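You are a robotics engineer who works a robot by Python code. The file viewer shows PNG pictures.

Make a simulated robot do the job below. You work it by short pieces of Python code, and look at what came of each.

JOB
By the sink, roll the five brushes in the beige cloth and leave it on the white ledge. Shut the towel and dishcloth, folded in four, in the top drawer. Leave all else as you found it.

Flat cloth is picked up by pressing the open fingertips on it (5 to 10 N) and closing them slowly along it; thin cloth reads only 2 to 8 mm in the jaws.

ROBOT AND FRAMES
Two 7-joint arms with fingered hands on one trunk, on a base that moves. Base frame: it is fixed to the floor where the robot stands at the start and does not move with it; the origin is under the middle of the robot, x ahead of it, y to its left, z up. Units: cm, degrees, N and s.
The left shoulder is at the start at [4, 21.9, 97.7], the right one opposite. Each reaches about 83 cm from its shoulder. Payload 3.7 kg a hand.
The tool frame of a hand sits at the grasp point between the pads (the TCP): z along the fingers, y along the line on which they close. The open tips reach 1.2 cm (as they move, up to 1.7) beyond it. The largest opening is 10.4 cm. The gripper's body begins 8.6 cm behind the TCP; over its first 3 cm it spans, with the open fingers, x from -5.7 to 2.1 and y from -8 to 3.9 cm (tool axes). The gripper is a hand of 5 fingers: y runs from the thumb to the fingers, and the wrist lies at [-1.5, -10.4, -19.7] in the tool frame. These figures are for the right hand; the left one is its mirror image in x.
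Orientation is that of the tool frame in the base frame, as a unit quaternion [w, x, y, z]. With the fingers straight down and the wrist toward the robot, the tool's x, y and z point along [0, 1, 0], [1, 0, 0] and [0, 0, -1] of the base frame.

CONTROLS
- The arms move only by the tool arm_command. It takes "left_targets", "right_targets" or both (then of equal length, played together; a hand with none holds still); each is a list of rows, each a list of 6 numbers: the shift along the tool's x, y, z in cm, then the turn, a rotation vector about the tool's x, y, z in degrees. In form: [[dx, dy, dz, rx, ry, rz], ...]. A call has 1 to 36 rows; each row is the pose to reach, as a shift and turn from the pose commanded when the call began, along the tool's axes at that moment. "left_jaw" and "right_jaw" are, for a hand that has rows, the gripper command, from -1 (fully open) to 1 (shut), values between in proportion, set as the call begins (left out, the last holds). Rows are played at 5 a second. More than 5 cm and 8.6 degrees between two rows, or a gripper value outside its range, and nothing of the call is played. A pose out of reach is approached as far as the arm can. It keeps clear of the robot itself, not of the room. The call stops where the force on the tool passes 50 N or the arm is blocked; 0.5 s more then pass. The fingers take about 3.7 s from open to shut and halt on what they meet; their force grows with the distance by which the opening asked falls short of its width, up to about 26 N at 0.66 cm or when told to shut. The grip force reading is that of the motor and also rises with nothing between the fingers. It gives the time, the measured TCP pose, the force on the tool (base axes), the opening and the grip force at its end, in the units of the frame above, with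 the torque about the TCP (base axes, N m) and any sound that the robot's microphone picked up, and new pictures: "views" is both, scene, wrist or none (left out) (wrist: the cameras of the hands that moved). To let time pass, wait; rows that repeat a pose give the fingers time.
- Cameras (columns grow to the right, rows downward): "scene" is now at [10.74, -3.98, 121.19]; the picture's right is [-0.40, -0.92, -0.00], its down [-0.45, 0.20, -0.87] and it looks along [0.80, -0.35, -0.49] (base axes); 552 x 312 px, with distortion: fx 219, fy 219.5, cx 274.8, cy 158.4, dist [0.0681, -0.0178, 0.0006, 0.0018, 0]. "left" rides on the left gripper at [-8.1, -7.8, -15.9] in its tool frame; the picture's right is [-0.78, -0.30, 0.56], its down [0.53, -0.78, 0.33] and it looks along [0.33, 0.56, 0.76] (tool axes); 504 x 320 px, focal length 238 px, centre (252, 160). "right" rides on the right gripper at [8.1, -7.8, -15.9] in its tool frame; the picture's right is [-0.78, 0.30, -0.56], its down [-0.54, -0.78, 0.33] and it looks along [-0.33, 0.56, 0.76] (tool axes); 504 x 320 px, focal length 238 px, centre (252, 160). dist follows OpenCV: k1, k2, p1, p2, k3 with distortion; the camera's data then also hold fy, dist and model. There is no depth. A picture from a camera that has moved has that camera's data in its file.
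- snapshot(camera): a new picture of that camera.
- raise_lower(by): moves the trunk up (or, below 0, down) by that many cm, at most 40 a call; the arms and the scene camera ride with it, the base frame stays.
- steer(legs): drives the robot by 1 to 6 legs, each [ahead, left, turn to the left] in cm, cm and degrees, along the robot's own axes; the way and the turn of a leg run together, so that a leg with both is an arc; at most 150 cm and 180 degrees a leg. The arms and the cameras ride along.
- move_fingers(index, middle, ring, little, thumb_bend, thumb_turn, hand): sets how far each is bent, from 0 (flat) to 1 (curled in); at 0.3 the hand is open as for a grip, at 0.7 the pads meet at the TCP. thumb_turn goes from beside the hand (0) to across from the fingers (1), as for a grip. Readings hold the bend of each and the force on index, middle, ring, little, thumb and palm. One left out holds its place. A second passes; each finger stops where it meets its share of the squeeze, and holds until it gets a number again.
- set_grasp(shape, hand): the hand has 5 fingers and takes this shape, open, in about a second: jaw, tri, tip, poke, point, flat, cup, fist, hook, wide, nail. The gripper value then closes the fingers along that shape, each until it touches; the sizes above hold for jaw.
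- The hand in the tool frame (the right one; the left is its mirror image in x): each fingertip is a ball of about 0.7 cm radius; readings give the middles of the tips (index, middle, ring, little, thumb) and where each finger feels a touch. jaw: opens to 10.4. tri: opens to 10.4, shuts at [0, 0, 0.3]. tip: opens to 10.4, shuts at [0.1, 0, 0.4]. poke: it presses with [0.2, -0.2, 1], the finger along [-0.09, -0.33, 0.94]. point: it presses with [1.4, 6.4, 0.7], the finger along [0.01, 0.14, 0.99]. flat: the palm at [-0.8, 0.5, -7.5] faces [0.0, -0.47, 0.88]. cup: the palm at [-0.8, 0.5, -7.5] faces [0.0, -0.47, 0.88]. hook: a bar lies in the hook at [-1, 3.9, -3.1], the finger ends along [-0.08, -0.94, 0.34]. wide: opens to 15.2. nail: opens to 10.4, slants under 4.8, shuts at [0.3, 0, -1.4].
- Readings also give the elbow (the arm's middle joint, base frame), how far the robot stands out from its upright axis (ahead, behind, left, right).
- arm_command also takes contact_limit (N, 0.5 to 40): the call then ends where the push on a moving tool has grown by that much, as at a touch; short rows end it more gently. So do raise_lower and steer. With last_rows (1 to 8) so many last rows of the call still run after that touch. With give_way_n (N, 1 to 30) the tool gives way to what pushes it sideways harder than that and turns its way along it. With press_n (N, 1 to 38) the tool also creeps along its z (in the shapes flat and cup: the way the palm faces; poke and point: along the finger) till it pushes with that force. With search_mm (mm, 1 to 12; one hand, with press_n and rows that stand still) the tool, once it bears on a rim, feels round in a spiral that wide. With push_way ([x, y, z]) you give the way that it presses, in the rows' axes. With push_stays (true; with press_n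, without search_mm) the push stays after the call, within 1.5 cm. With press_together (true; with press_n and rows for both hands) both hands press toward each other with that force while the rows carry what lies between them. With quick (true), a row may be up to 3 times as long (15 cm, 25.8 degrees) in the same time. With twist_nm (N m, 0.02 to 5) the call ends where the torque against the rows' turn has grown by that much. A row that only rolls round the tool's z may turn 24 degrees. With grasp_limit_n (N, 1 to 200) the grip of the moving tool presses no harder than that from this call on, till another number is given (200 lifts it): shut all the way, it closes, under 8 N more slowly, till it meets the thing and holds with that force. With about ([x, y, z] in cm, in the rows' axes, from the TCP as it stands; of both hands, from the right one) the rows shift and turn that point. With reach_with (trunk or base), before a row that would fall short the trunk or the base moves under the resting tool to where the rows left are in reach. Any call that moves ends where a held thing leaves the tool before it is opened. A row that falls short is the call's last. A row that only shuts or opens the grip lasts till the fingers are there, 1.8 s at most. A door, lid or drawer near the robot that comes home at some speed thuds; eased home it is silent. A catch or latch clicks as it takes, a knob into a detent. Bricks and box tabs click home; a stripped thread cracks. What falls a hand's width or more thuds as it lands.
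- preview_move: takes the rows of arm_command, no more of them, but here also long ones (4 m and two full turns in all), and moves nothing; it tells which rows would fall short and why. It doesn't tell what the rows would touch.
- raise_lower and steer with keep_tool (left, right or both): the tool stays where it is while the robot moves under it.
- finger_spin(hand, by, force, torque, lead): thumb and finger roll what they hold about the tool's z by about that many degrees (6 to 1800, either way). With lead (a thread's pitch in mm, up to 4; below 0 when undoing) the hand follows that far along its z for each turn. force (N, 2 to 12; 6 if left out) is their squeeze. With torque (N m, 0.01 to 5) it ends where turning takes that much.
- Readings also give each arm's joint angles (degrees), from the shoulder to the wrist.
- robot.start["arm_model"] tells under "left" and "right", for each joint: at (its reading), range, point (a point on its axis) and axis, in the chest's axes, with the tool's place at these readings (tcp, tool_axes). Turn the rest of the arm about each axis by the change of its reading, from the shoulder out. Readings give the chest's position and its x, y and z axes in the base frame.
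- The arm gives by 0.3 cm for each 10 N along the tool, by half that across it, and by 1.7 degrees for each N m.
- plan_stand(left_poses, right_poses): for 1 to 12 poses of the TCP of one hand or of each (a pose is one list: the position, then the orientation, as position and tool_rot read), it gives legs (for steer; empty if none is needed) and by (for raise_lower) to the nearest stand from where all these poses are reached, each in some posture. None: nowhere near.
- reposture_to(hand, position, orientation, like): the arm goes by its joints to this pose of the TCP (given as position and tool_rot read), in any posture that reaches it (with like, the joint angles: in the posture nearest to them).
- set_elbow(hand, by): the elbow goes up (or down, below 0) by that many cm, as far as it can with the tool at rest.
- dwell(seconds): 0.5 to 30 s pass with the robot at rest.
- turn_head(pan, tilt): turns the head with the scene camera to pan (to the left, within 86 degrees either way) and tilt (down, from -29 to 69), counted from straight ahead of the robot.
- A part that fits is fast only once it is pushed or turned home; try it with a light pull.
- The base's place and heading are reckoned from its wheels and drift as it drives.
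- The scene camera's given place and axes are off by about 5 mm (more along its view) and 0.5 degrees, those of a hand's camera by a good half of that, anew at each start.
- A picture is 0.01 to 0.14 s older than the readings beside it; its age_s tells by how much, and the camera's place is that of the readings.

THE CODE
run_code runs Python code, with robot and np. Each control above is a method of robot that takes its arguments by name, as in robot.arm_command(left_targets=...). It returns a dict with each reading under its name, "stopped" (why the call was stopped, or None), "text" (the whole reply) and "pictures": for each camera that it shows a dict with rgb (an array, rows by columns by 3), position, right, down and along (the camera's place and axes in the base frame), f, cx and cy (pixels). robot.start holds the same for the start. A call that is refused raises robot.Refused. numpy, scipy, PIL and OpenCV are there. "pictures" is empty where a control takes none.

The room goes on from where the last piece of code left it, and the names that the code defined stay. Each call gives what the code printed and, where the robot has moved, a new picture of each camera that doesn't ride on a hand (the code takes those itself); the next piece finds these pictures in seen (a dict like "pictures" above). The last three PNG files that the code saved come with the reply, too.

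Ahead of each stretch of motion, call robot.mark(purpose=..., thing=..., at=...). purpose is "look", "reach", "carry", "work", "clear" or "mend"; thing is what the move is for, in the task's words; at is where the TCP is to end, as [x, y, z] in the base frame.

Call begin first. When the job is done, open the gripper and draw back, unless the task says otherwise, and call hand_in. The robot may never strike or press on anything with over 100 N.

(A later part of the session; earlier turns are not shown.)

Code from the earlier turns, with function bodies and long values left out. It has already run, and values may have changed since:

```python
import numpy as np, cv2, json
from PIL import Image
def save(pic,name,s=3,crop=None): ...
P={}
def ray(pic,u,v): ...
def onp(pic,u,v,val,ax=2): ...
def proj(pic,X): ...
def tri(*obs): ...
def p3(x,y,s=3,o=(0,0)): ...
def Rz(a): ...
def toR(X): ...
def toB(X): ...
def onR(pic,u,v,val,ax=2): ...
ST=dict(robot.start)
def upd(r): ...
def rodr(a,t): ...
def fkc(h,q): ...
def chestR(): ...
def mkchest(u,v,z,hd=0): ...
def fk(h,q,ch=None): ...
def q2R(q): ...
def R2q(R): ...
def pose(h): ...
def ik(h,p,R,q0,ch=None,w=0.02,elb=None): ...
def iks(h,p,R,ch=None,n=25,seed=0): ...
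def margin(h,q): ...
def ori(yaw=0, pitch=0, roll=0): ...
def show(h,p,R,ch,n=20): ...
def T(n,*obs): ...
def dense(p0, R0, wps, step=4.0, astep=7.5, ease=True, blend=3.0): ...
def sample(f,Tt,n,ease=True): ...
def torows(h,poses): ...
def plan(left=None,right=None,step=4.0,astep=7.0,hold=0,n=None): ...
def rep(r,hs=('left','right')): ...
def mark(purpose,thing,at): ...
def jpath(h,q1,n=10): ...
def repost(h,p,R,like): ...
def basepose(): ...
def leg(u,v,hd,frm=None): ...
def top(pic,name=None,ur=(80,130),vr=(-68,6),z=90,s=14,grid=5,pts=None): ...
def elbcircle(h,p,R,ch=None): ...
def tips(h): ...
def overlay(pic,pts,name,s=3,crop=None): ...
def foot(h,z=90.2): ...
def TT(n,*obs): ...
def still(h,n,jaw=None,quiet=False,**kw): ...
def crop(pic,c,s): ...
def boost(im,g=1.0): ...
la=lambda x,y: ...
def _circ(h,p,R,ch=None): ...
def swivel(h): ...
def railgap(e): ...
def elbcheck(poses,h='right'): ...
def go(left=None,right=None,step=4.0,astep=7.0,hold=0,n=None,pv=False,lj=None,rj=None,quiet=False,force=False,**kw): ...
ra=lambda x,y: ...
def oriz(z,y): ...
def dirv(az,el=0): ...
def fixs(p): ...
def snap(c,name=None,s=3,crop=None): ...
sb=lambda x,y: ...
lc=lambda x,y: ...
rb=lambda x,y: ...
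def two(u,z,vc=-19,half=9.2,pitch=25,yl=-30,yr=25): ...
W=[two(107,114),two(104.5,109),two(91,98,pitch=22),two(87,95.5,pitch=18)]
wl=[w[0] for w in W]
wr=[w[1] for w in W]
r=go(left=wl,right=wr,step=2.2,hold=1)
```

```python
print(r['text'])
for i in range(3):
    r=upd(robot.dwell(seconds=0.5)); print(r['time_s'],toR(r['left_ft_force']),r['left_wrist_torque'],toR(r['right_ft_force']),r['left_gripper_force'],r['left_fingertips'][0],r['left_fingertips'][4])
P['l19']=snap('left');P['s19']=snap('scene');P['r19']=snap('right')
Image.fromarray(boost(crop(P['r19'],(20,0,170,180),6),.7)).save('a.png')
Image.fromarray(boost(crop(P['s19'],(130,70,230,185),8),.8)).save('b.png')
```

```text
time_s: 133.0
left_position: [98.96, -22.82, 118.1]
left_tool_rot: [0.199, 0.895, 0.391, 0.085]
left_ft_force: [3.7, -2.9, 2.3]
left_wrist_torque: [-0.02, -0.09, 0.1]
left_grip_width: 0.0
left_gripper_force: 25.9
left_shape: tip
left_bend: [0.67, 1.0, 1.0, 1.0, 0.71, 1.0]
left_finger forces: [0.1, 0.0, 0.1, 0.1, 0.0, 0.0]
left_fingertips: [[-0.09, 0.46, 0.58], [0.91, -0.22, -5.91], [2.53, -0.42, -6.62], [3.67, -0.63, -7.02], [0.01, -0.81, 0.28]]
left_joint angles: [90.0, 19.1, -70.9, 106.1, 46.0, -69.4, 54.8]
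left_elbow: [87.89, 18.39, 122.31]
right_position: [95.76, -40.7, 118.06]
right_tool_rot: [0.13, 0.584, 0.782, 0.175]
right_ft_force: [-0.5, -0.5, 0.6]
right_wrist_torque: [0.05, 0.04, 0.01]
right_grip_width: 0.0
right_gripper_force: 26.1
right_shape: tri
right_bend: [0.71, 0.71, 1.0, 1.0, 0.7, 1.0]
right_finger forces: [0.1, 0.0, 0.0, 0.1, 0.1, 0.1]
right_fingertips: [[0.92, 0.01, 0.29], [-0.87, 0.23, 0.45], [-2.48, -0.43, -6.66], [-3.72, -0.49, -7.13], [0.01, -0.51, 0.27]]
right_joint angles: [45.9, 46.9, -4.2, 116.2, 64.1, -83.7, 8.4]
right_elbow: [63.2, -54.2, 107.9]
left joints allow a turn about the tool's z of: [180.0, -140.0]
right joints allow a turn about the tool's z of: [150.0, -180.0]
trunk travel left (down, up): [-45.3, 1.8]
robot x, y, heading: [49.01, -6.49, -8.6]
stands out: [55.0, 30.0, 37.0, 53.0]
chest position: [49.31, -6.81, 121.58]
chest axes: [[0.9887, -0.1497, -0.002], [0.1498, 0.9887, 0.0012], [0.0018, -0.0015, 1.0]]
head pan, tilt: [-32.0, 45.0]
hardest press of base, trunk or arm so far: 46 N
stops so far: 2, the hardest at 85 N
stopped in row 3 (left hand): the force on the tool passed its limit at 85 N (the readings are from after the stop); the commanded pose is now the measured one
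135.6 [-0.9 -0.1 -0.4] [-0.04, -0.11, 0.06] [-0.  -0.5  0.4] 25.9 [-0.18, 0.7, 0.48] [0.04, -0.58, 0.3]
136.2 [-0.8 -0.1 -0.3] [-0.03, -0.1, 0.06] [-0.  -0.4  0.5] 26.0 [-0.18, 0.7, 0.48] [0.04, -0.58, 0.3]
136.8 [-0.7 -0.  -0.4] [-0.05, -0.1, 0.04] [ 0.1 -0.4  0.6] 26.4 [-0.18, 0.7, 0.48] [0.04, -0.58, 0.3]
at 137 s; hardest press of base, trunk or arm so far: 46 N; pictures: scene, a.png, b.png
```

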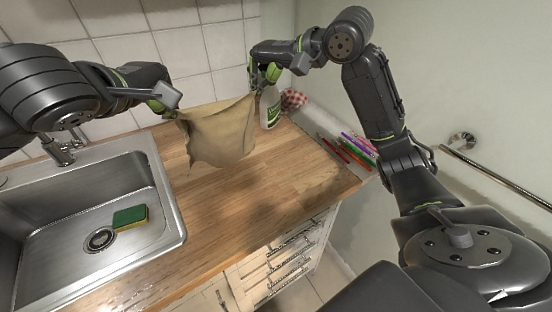

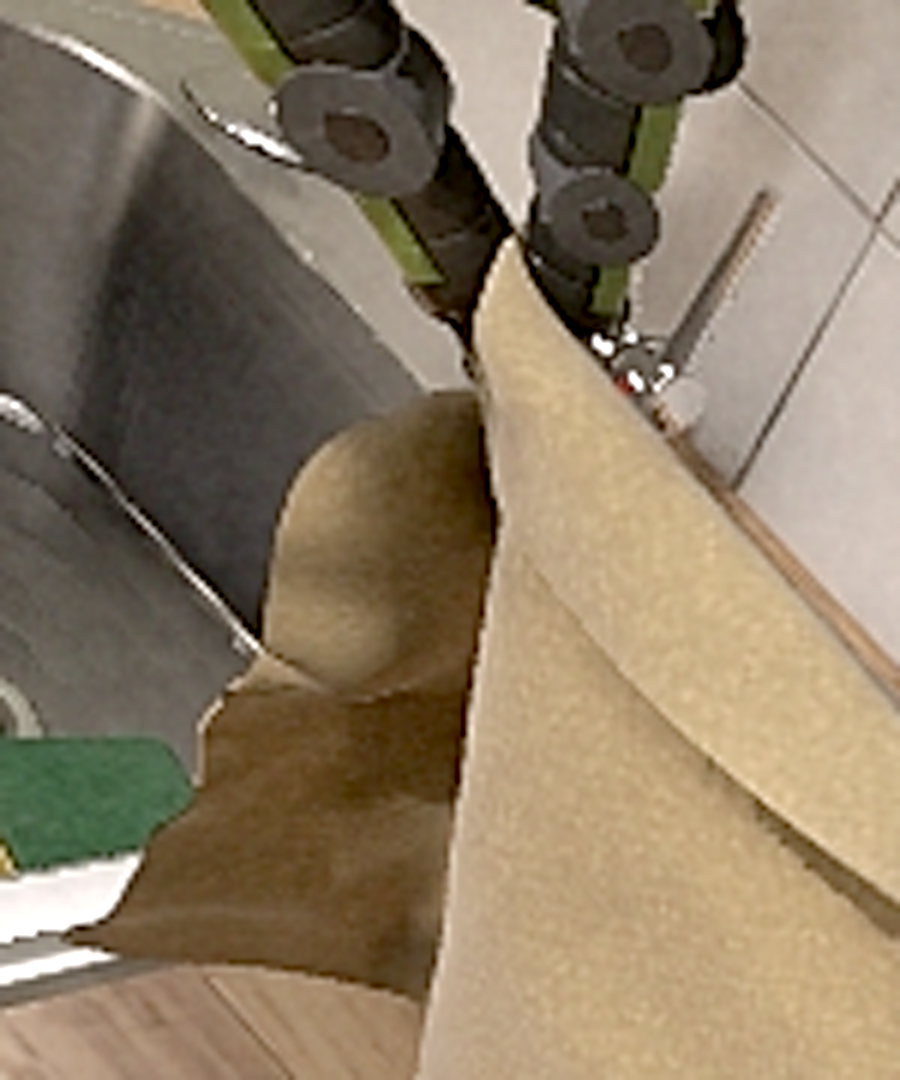

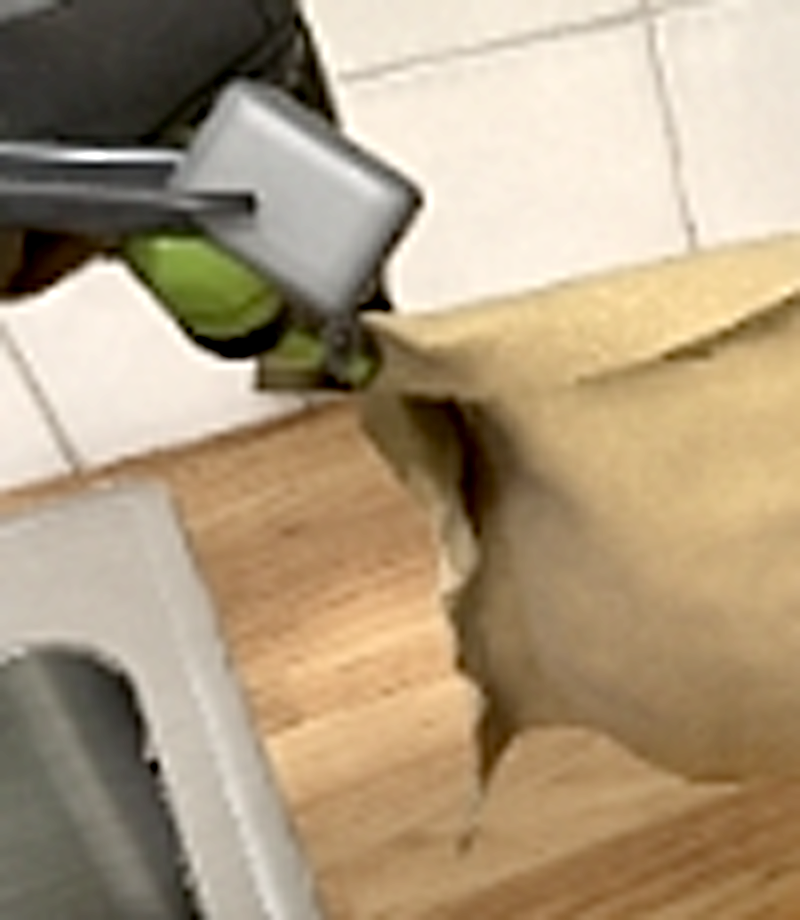

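```python
W=[two(102.5,117,vc=-17,half=8.7),two(107,113.5,half=8.7),two(104.5,109,half=8.7),two(91,98,pitch=22,half=8.7),two(87,95.5,pitch=18,half=8.7)]
wl=[w[0] for w in W]; wr=[w[1] for w in W]
mark('carry','beige cloth',wr[-1][0])
r=go(left=wl,right=wr,step=1.8,hold=1,grasp_limit_n=10)
P['l19']=snap('left','c.png',2);P['s19']=snap('scene');P['r19']=snap('right','a.png',2)
top(P['s19'],'b.png',ur=(78,120),vr=(-45,5),z=91.2,s=18);
```

```text
t 142.1 stopped: None
  left [ 87.  -10.3  95.5] z [0.27, -0.16, -0.95] yaw -30 F [-1.   0.3 -0.1] w 0.0 gf 10.1 ff [0.1, 0.1, 0.1, 0.0, 0.1, 0.1] elb [ 81.8  27.2 107.9] q [ 64.  12. -92. 123.  11. -86.  78.]
  right [ 87.  -27.8  95.5] z [0.28, 0.13, -0.95] yaw 25 F [-0.2 -0.1  1. ] w 0.0 gf 10.7 ff [0.1, 0.0, 0.1, 0.0, 0.1, 0.0] elb [ 47.2 -42.5  99.2] q [-21.  41.  23. 136.  59. -62.  -8.]
at 142 s; hardest press of base, trunk or arm so far: 46 N; pictures: scene, c.png, a.png, b.png
```

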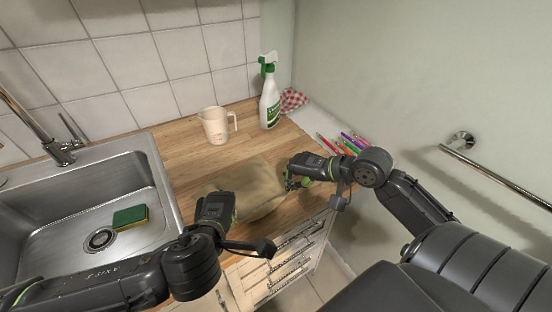

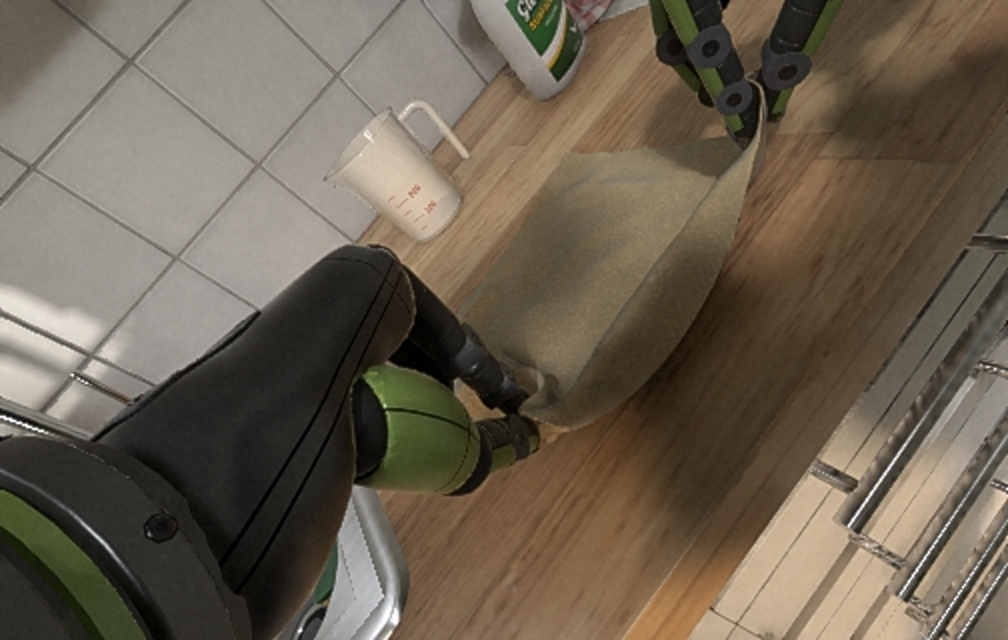

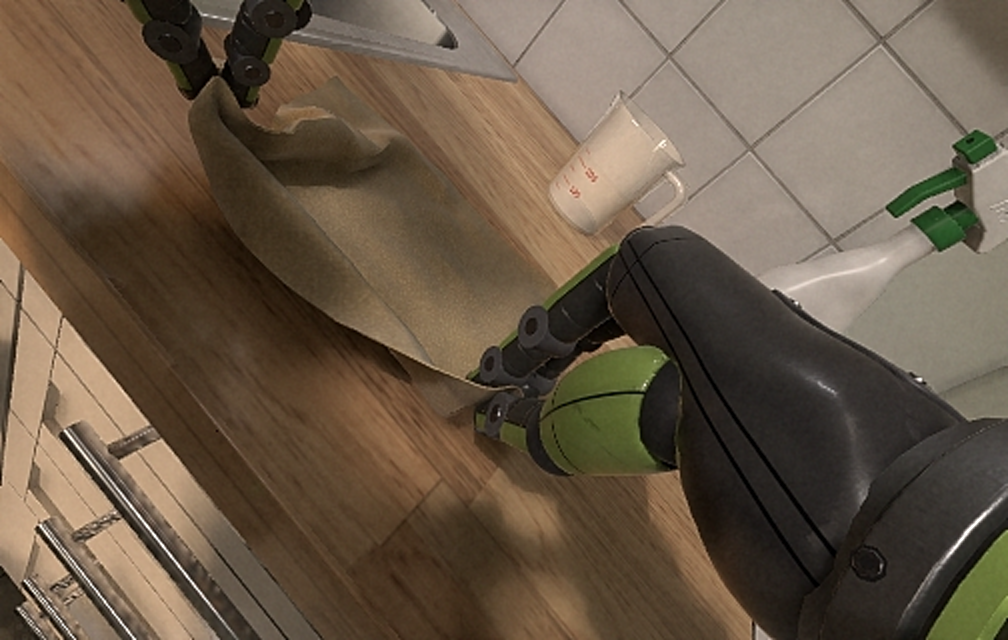

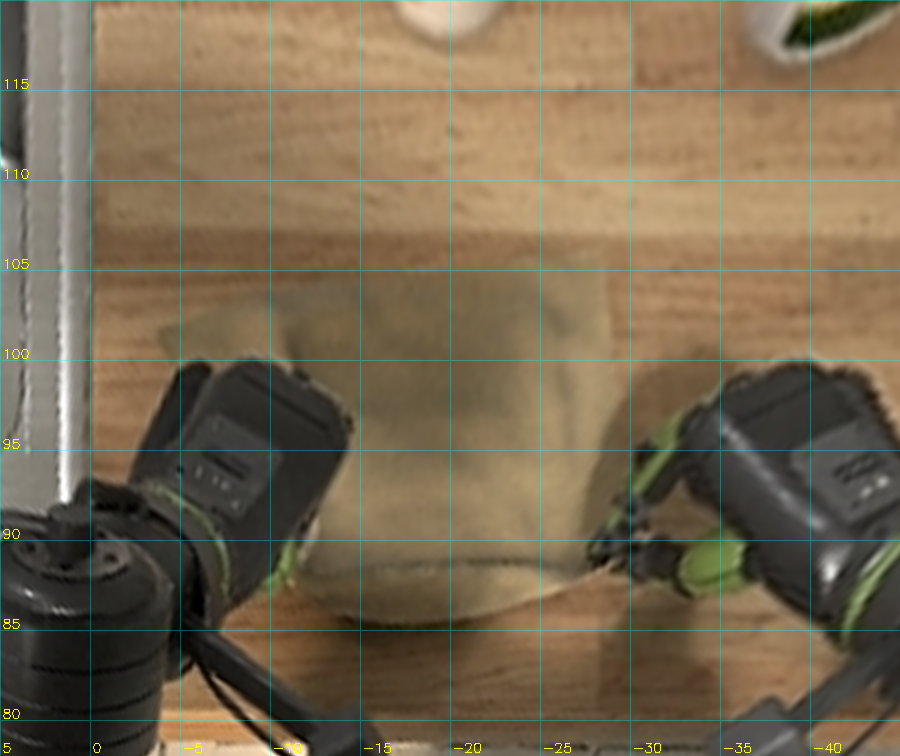

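```python
W=[two(87.8,93.0,pitch=12,half=9.0)]
r=go(left=[w[0] for w in W],right=[w[1] for w in W],step=1.0,hold=1,quiet=True)
mark('clear','beige cloth',[88,-33,104])
r=upd(robot.arm_command(left_targets=[[0]*6]*4,right_targets=[[0]*6]*4,left_jaw=0.4,right_jaw=0.4))
wl=[([87.5,-9,96],None,1.5),([88,-2,106],ori(-25,15))]
wr=[([87.5,-29.5,96],None,1.5),([92,-36,105],ori(10,10))]
r=go(left=wl,right=wr,step=3)
P['l20']=snap('left','c.png',2);P['s20']=snap('scene');P['r20']=snap('right','a.png',2)
top(P['s20'],'b.png',ur=(78,115),vr=(-40,5),z=91.2,s=20);
```

```text
t 147.2 stopped: None
  left [ 87.9  -2.1 106.1] z [0.23, -0.11, -0.97] yaw -25 F [-1.3  0.1 -0.3] w 3.18 gf 0.1 ff [0.0, 0.0, 0.1, 0.0, 0.0, 0.0] elb [ 82.8  33.  114.7] q [ 76.  22. -76. 135.  34. -96.  75.]
  right [ 91.9 -36.  105. ] z [0.18, 0.03, -0.98] yaw 10 F [-0.   0.3  0.3] w 3.16 gf 0.1 ff [0.0, 0.0, 0.0, 0.0, 0.0, 0.0] elb [ 56.  -48.6 106.1] q [  2.  59.  22. 127.  63. -80.  14.]
at 147 s; hardest press of base, trunk or arm so far: 46 N; pictures: scene, c.png, a.png, b.png
```

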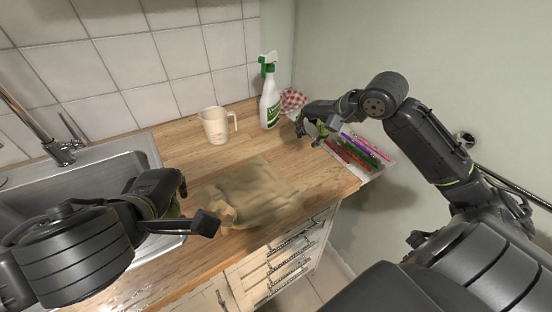

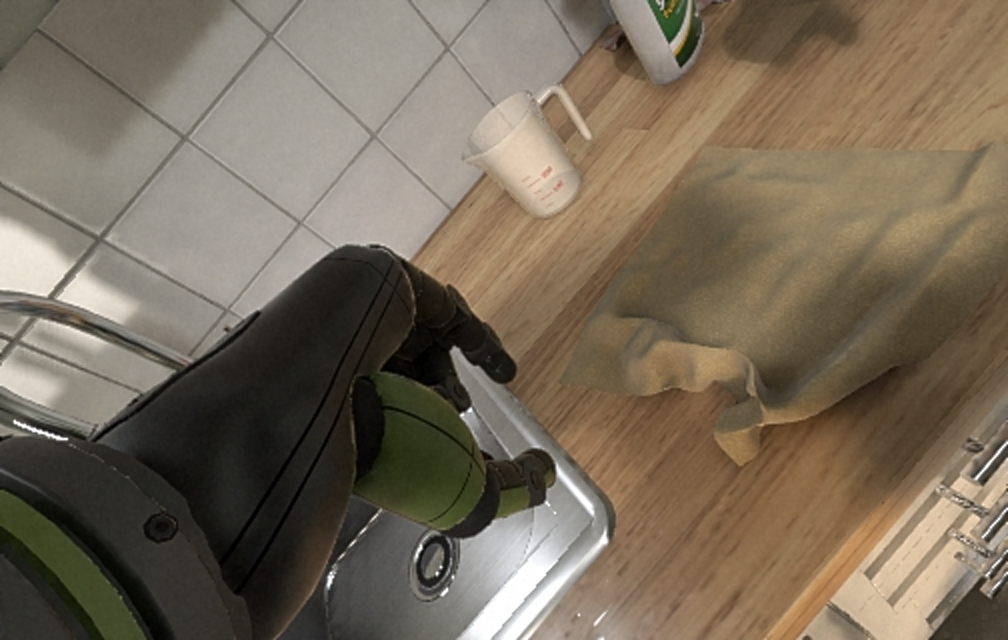

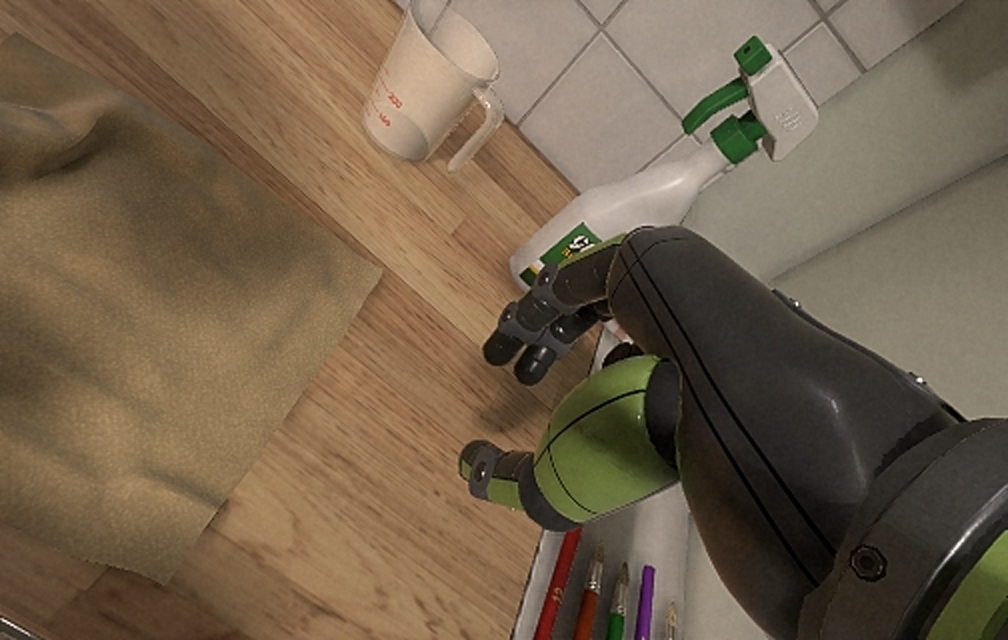

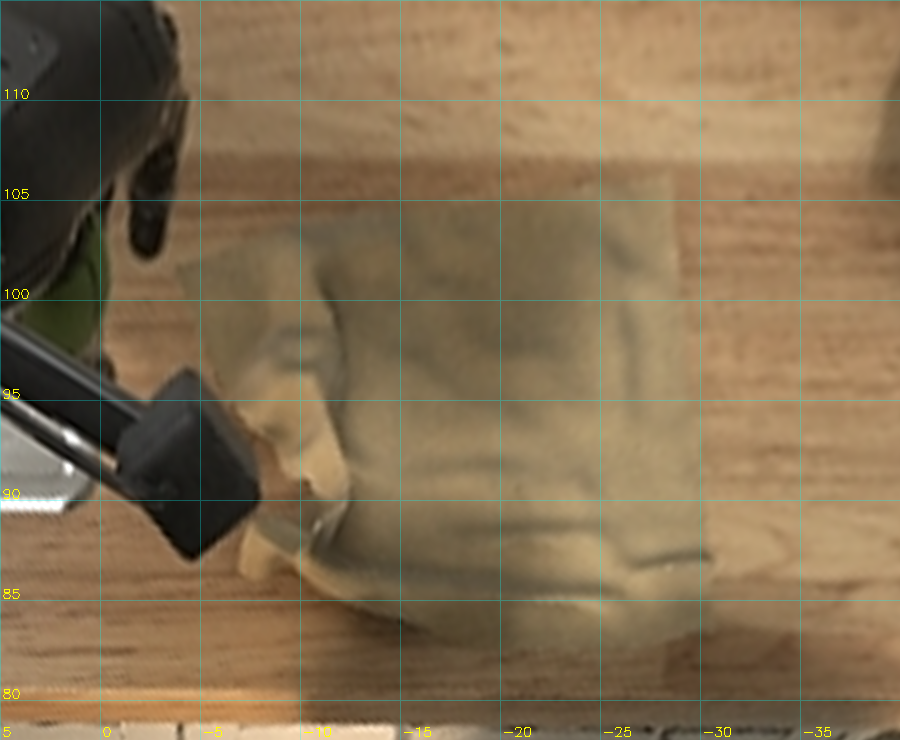

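```python
Image.fromarray(boost(crop(P['l20'],(275,140,425,245),8),.9)).save('a.png')
top(P['l20'],'b.png',ur=(78,112),vr=(-35,2),z=91.2,s=24);
top(P['r20'],'c.png',ur=(78,112),vr=(-68,-2),z=91.2,s=16);
```

```text
at 147 s; hardest press of base, trunk or arm so far: 46 N; pictures: a.png, b.png, c.png
```

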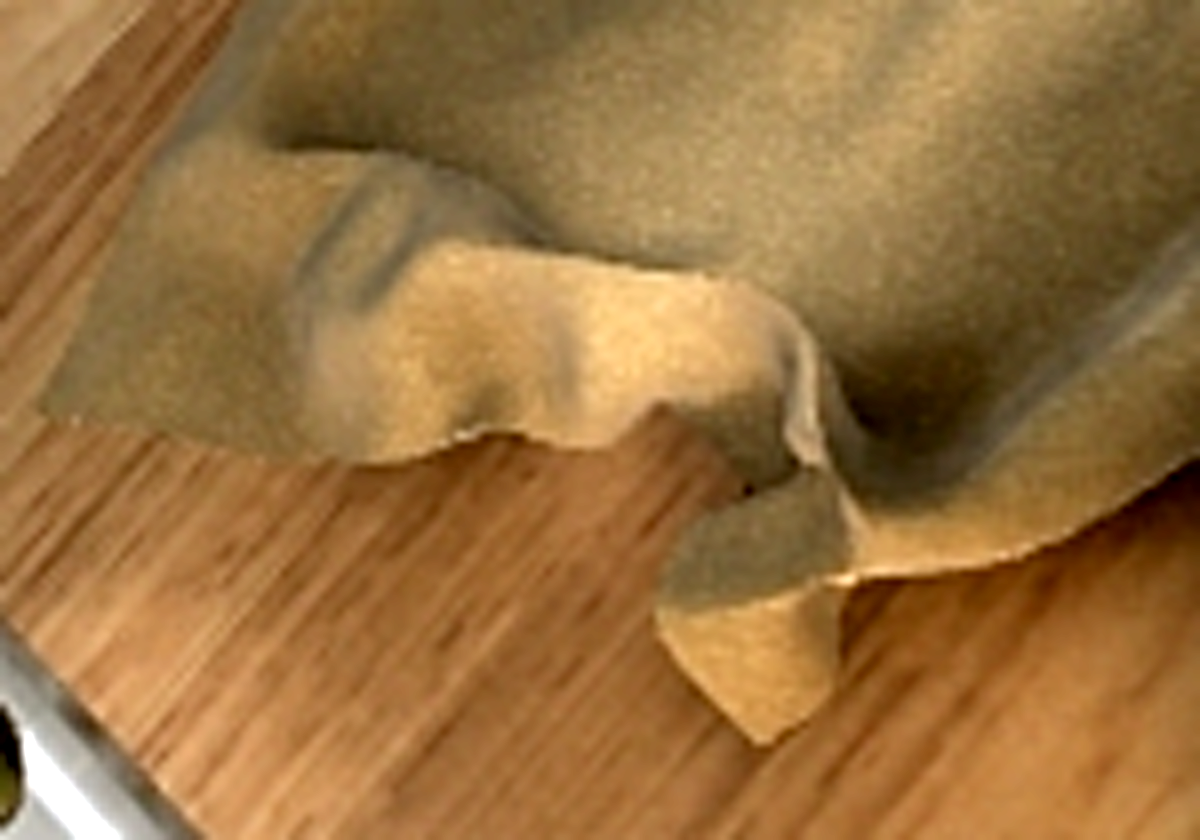

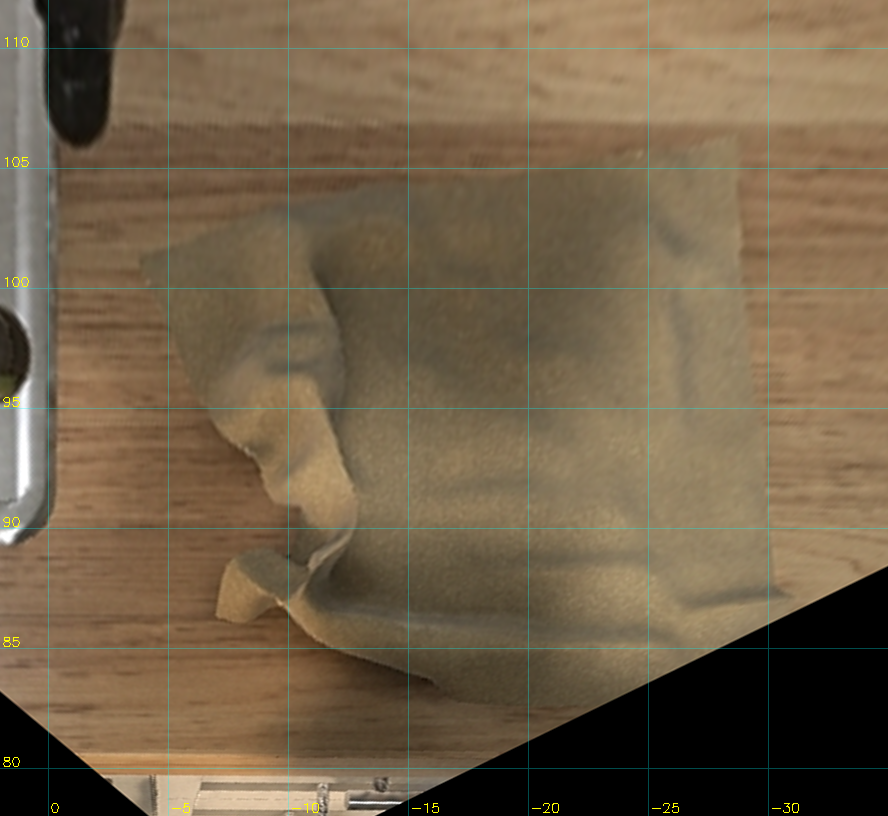

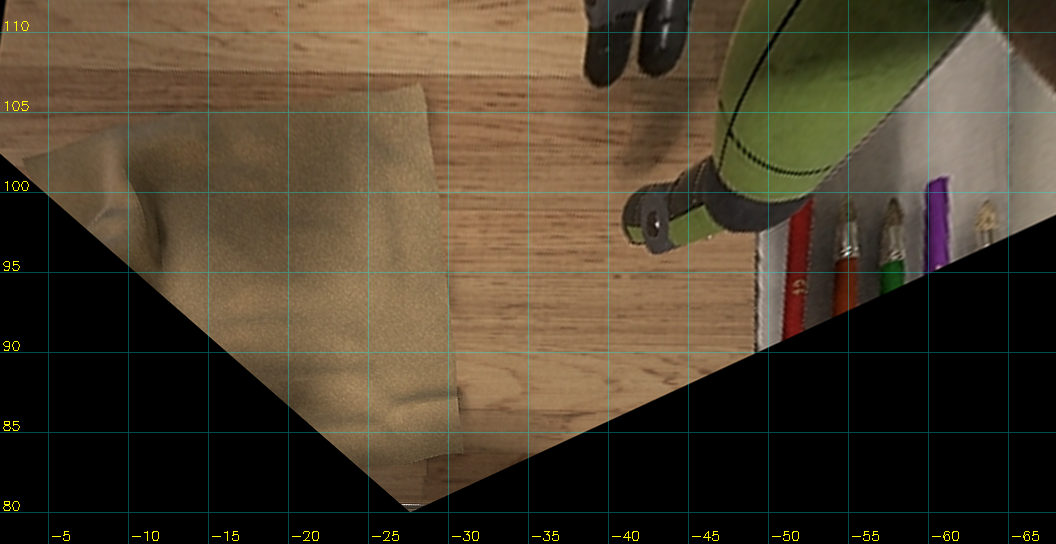

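```python
mark('work','beige cloth',[95.5,-8.2,92.2])
upd(robot.set_grasp(shape='tri',hand='left'))
wl=[([95.5,-8.0,98],ori(-35,0)),([95.5,-8.0,94],None,2)]
wr=[([87,-21,98],ori(30,0)),([86.5,-20.5,93.5],None,2)]
r=go(left=wl,right=wr,lj=0.85,rj=0.85,step=2.5,astep=5,hold=3)
r=upd(robot.arm_command(left_targets=[[0]*6]*7,right_targets=[[0]*6]*7,press_n=4)); rep(r)
snap('left','a.png',2)
```

```text
t 151.0 stopped: None
  left [95.4 -7.9 94. ] z [-0.0, 0.0, -1.0] yaw -35 F [-0.6  0.5 -0.2] w 0.78 gf 0.0 ff [0.1, 0.0, 0.0, 0.1, 0.0, 0.1] elb [ 83.   28.1 111.1] q [ 70.  13. -82. 101.  42. -73.  53.]
  right [ 86.5 -20.5  93.5] z [0.0, 0.0, -1.0] yaw 30 F [ 0.1 -0.3  0.3] w 1.0 gf 0.1 ff [0.0, 0.0, 0.0, 0.0, 0.1, 0.0] elb [ 58.5 -46.  102.5] q [  9.  53. -14. 136.  50. -78.  17.]
t 152.9 stopped: None
  left [95.5 -8.  92.8] z [-0.0, 0.0, -1.0] yaw -35 F [-0.4  0.4  0.4] w 0.78 gf 0.1 ff [0.0, 0.1, 0.0, 0.0, 0.0, 0.1] elb [ 82.8  28.2 110.5] q [ 69.  13. -82. 100.  41. -72.  53.]
  right [ 86.5 -20.5  92.4] z [-0.0, -0.0, -1.0] yaw 30 F [0.2 0.  0.5] w 0.84 gf 0.2 ff [0.1, 0.0, 0.0, 0.1, 0.0, 0.0] elb [ 58.  -45.9 102.2] q [  7.  52. -15. 136.  48. -77.  16.]
at 153 s; hardest press of base, trunk or arm so far: 46 N; pictures: scene, a.png
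```

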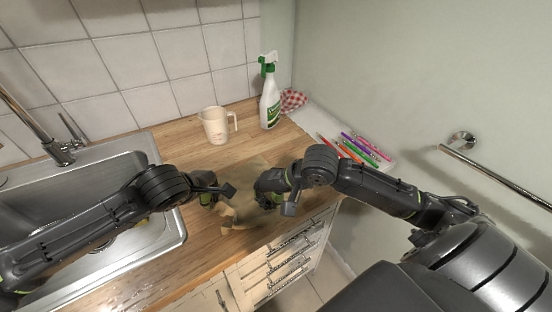

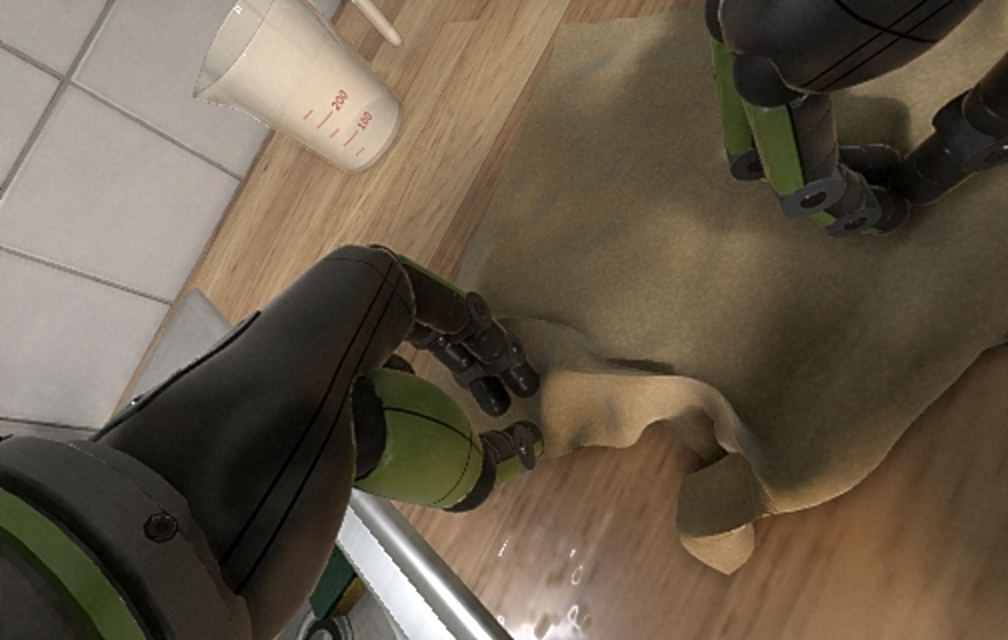

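```python
def slide(h,d,n,pre=0):
    p,R=pose(h); return [[0.]*6]*pre+[[*map(float,R.T@(np.array(d)*(i+1)/n)),0,0,0] for i in range(n)]
r=upd(robot.arm_command(left_targets=slide('left',[0.3,4.5,0],10,7),right_targets=[[0]*6]*17,press_n=4)); rep(r)
snap('left','a.png',2);
```

```text
t 156.9 stopped: None
  left [95.7 -3.5 92.1] z [-0.0, 0.0, -1.0] yaw -35 F [-0.7 -0.9  3.5] w 0.88 gf 0.2 ff [0.1, 0.0, 0.1, 0.0, 0.0, 0.0] elb [ 81.5  32.4 110.1] q [ 67.  21. -82. 105.  42. -70.  50.]
  right [ 86.5 -20.6  92.2] z [0.0, 0.0, -1.0] yaw 30 F [-0.1  0.3  3.1] w 1.04 gf 0.0 ff [0.0, 0.0, 0.0, 0.0, 0.1, 0.1] elb [ 57.8 -45.8 102.2] q [  7.  52. -15. 135.  48. -76.  16.]
at 157 s; hardest press of base, trunk or arm so far: 46 N; pictures: scene, a.png
```

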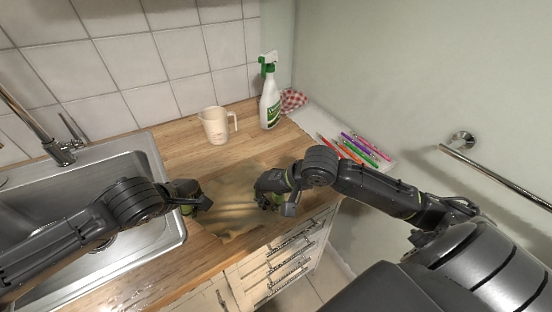

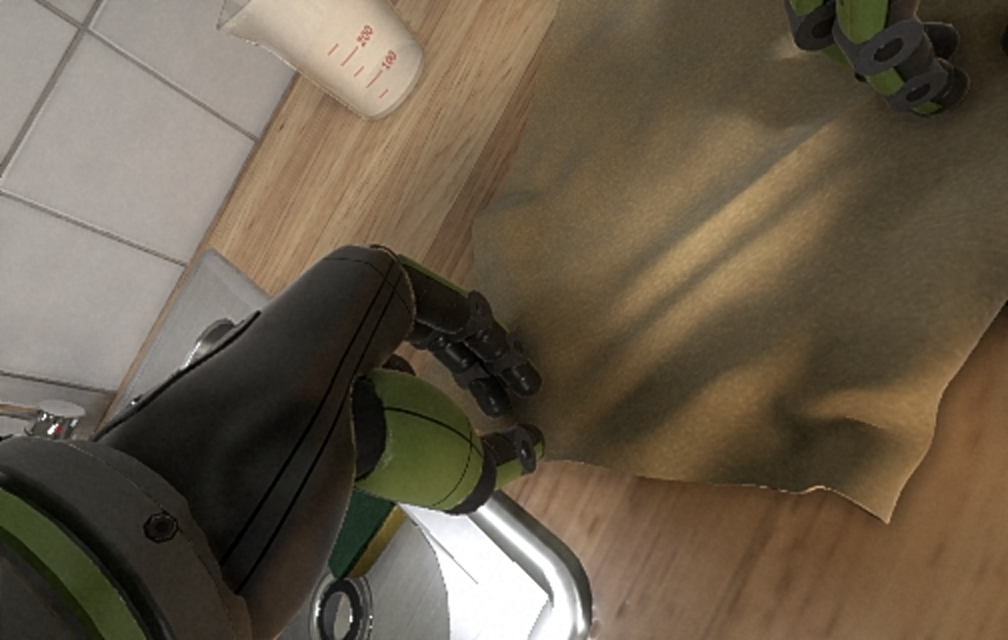

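```python
mark('reach','red brush',[96,-50,101])
wl=[([95.7,-3.3,96],None,2.5),([93,6,105],ori(-40,10))]
wr=[([86.8,-21,96],None,2.5),([92,-34,102],ori(-25,0)),([95.5,-50,101],ori(-90,0))]
for w in wr[1:]: print(ik('right',*w[:2],ST['right_joint angles'],w=.05))
go(left=wl,right=wr,pv=True)
r=go(left=wl,right=wr,rj=0.52,step=4,astep=7.5)
P['l21']=snap('left');P['s21']=snap('scene');P['r21']=snap('right','a.png',2)
top(P['l21'],'b.png',ur=(78,112),vr=(-35,2),z=91.2,s=20);
top(P['r21'],'c.png',ur=(78,112),vr=(-70,-42),z=91.6,s=28);
```

```text
(array([  23.9,   52. ,   -6.2,  129. ,   36.8, -108.1,   51.1]), 0.00014159728094741028)
(array([  59.8,   65.7,  -51.5,   94.3,   41.8, -113. ,  102.3]), 0.0008395145550190813)
swivel, rail gap now, with drift: (58, np.float64(3.6), np.float64(2.8))
20 rows: every row is in reach
t 161.2 stopped: None
  left [ 93.    6.  104.8] z [0.13, -0.11, -0.99] yaw -40 F [-0.8  0.3 -0.4] w 0.92 gf 0.0 ff [0.1, 0.0, 0.0, 0.1, 0.0, 0.0] elb [ 76.6  43.8 115.6] q [ 73.  45. -69. 128.  55. -68.  42.]
  right [ 95.4 -50.  100.9] z [-0.01, -0.0, -1.0] yaw -90 F [ 0.1  0.2 -0.2] w 2.62 gf 0.1 ff [0.1, 0.0, 0.0, 0.0, 0.0, 0.1] elb [ 66.9 -48.9 114.4] q [  56.   64.  -46.   95.   39. -115.  101.]
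at 161 s; hardest press of base, trunk or arm so far: 46 N; pictures: scene, a.png, b.png, c.png
```

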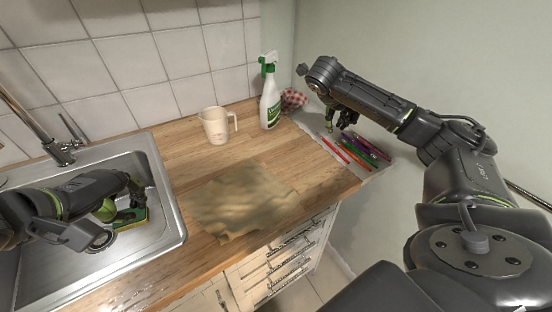

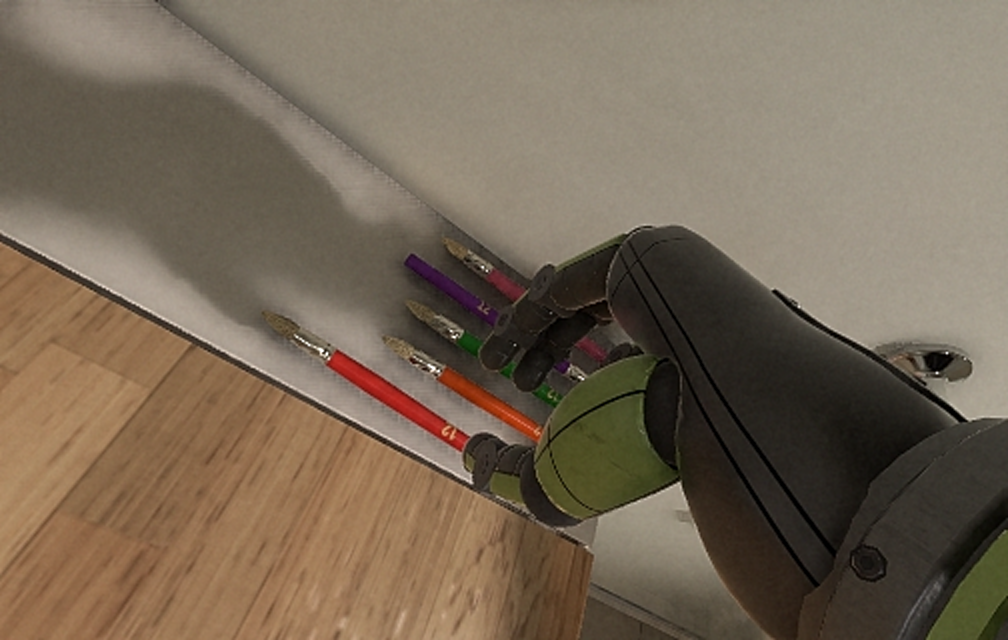

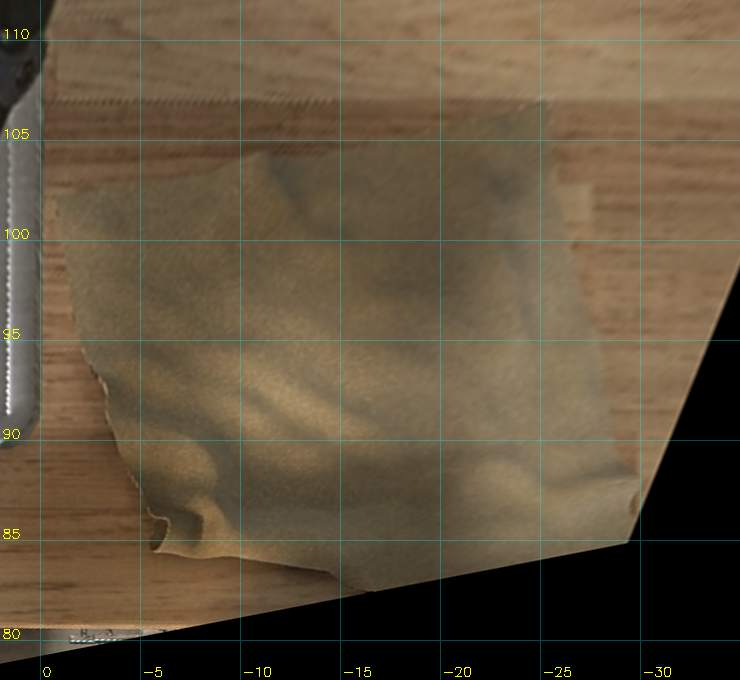

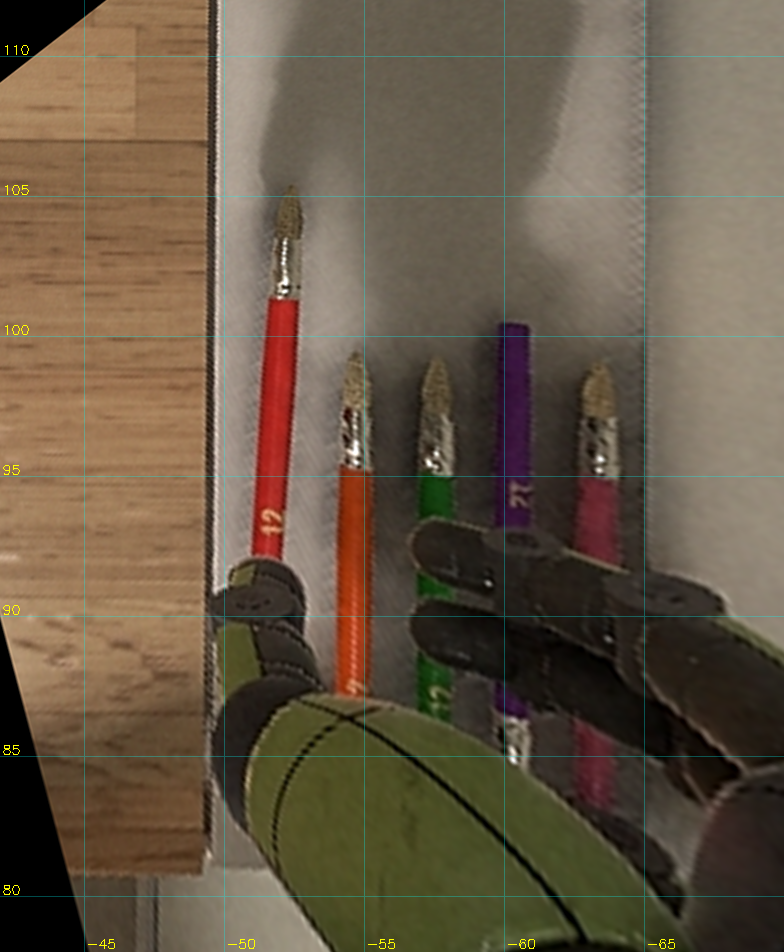

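```python
Image.fromarray(boost(crop(P['l21'],(290,130,504,290),5),.9)).save('a.png')
top(P['s21'],'b.png',ur=(78,112),vr=(-35,2),z=91.2,s=20,grid=0);
top(P['l21'],'c.png',ur=(79,96),vr=(-22,0),z=91.2,s=40,grid=0);
```

```text
at 161 s; hardest press of base, trunk or arm so far: 46 N; pictures: a.png, b.png, c.png
```

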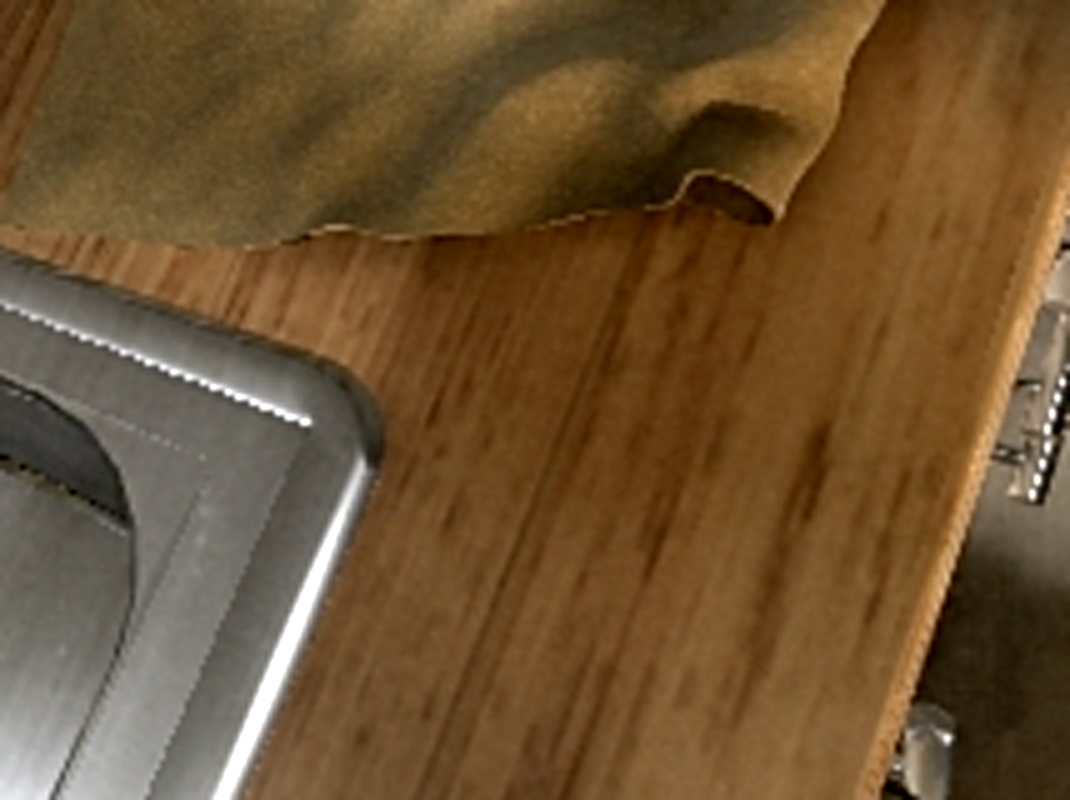

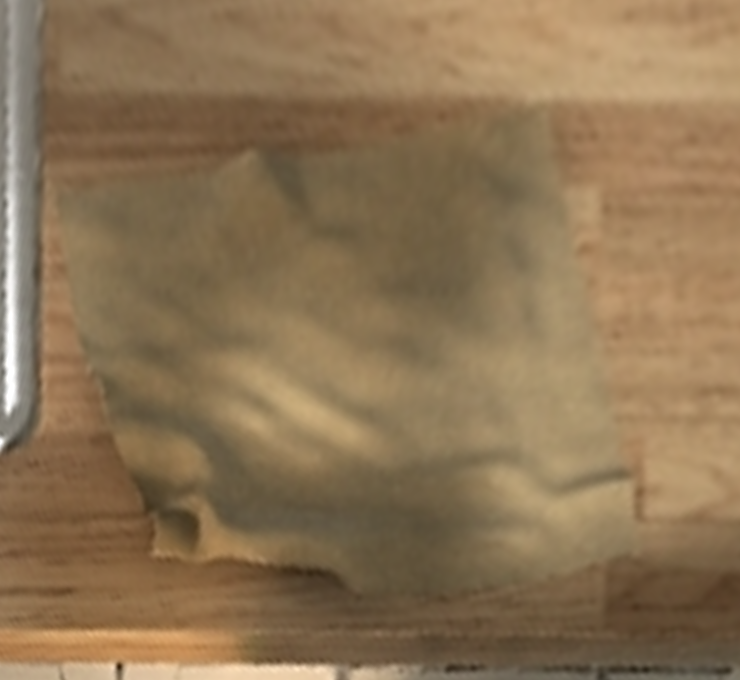

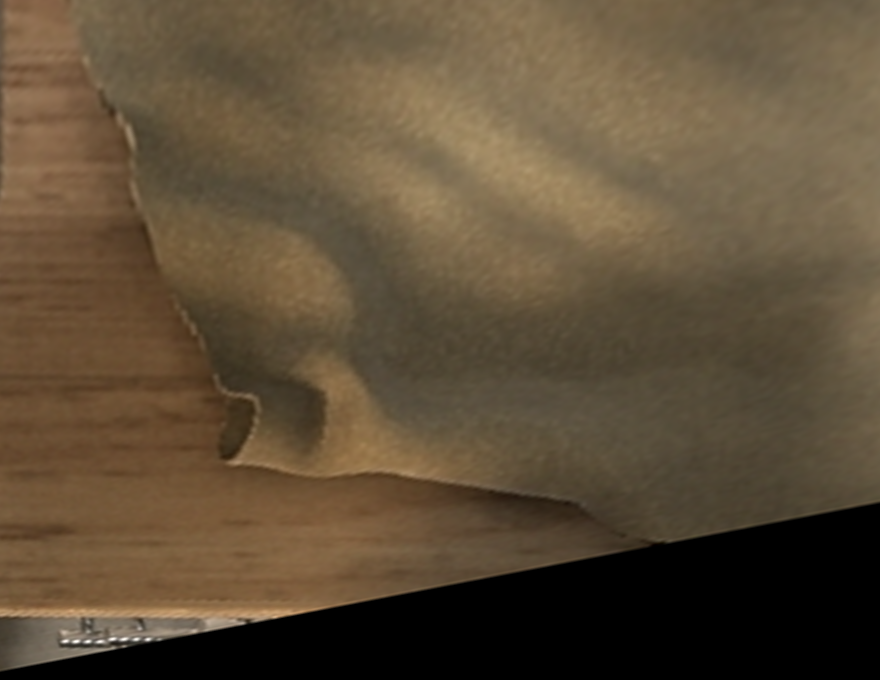

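```python
mark('reach','red brush',[96.5,-51.3,92.1])
r=upd(robot.set_elbow(hand='right',by=-13)); rep(r,['right']); print(swivel('right'))
r=go(right=[([96.5,-51.3,95.5],ori(-93,0)),([96.5,-51.3,93.6],None,1.5)],rj=0.54,step=3)
P['r22']=snap('right')
t=tips('right')[[0,1,4]]; t2=t.copy(); t2[:,2]=91.7
overlay(P['r22'],list(t)+list(t2),'a.png',6,(170,120,340,290))
top(P['r22'],'b.png',ur=(86,108),vr=(-66,-46),z=91.6,s=36,pts=t);print(t)
```

```text
t 161.7 stopped: None
  right [ 95.4 -49.9 100.9] z [-0.01, -0.0, -1.0] yaw -90 F [ 0.2  0.2 -0.1] w 2.62 gf 0.1 ff [0.0, 0.0, 0.0, 0.1, 0.0, 0.0] elb [ 66.9 -48.9 114.4] q [  56.   64.  -46.   95.   39. -115.  101.]
71.47113668060697
t 163.0 stopped: None
  right [ 96.6 -51.4  93.6] z [0.01, 0.0, -1.0] yaw -93 F [0. 0. 0.] w 2.48 gf 0.0 ff [0.0, 0.0, 0.0, 0.0, 0.1, 0.0] elb [ 66.8 -48.1 111.9] q [  49.   61.  -47.   88.   36. -106.  105.]
[[ 97.3 -53.3  93.2]
 [ 95.6 -53.2  93.2]
 [ 96.7 -49.4  93.3]]
at 163 s; hardest press of base, trunk or arm so far: 46 N; pictures: scene, a.png, b.png
```

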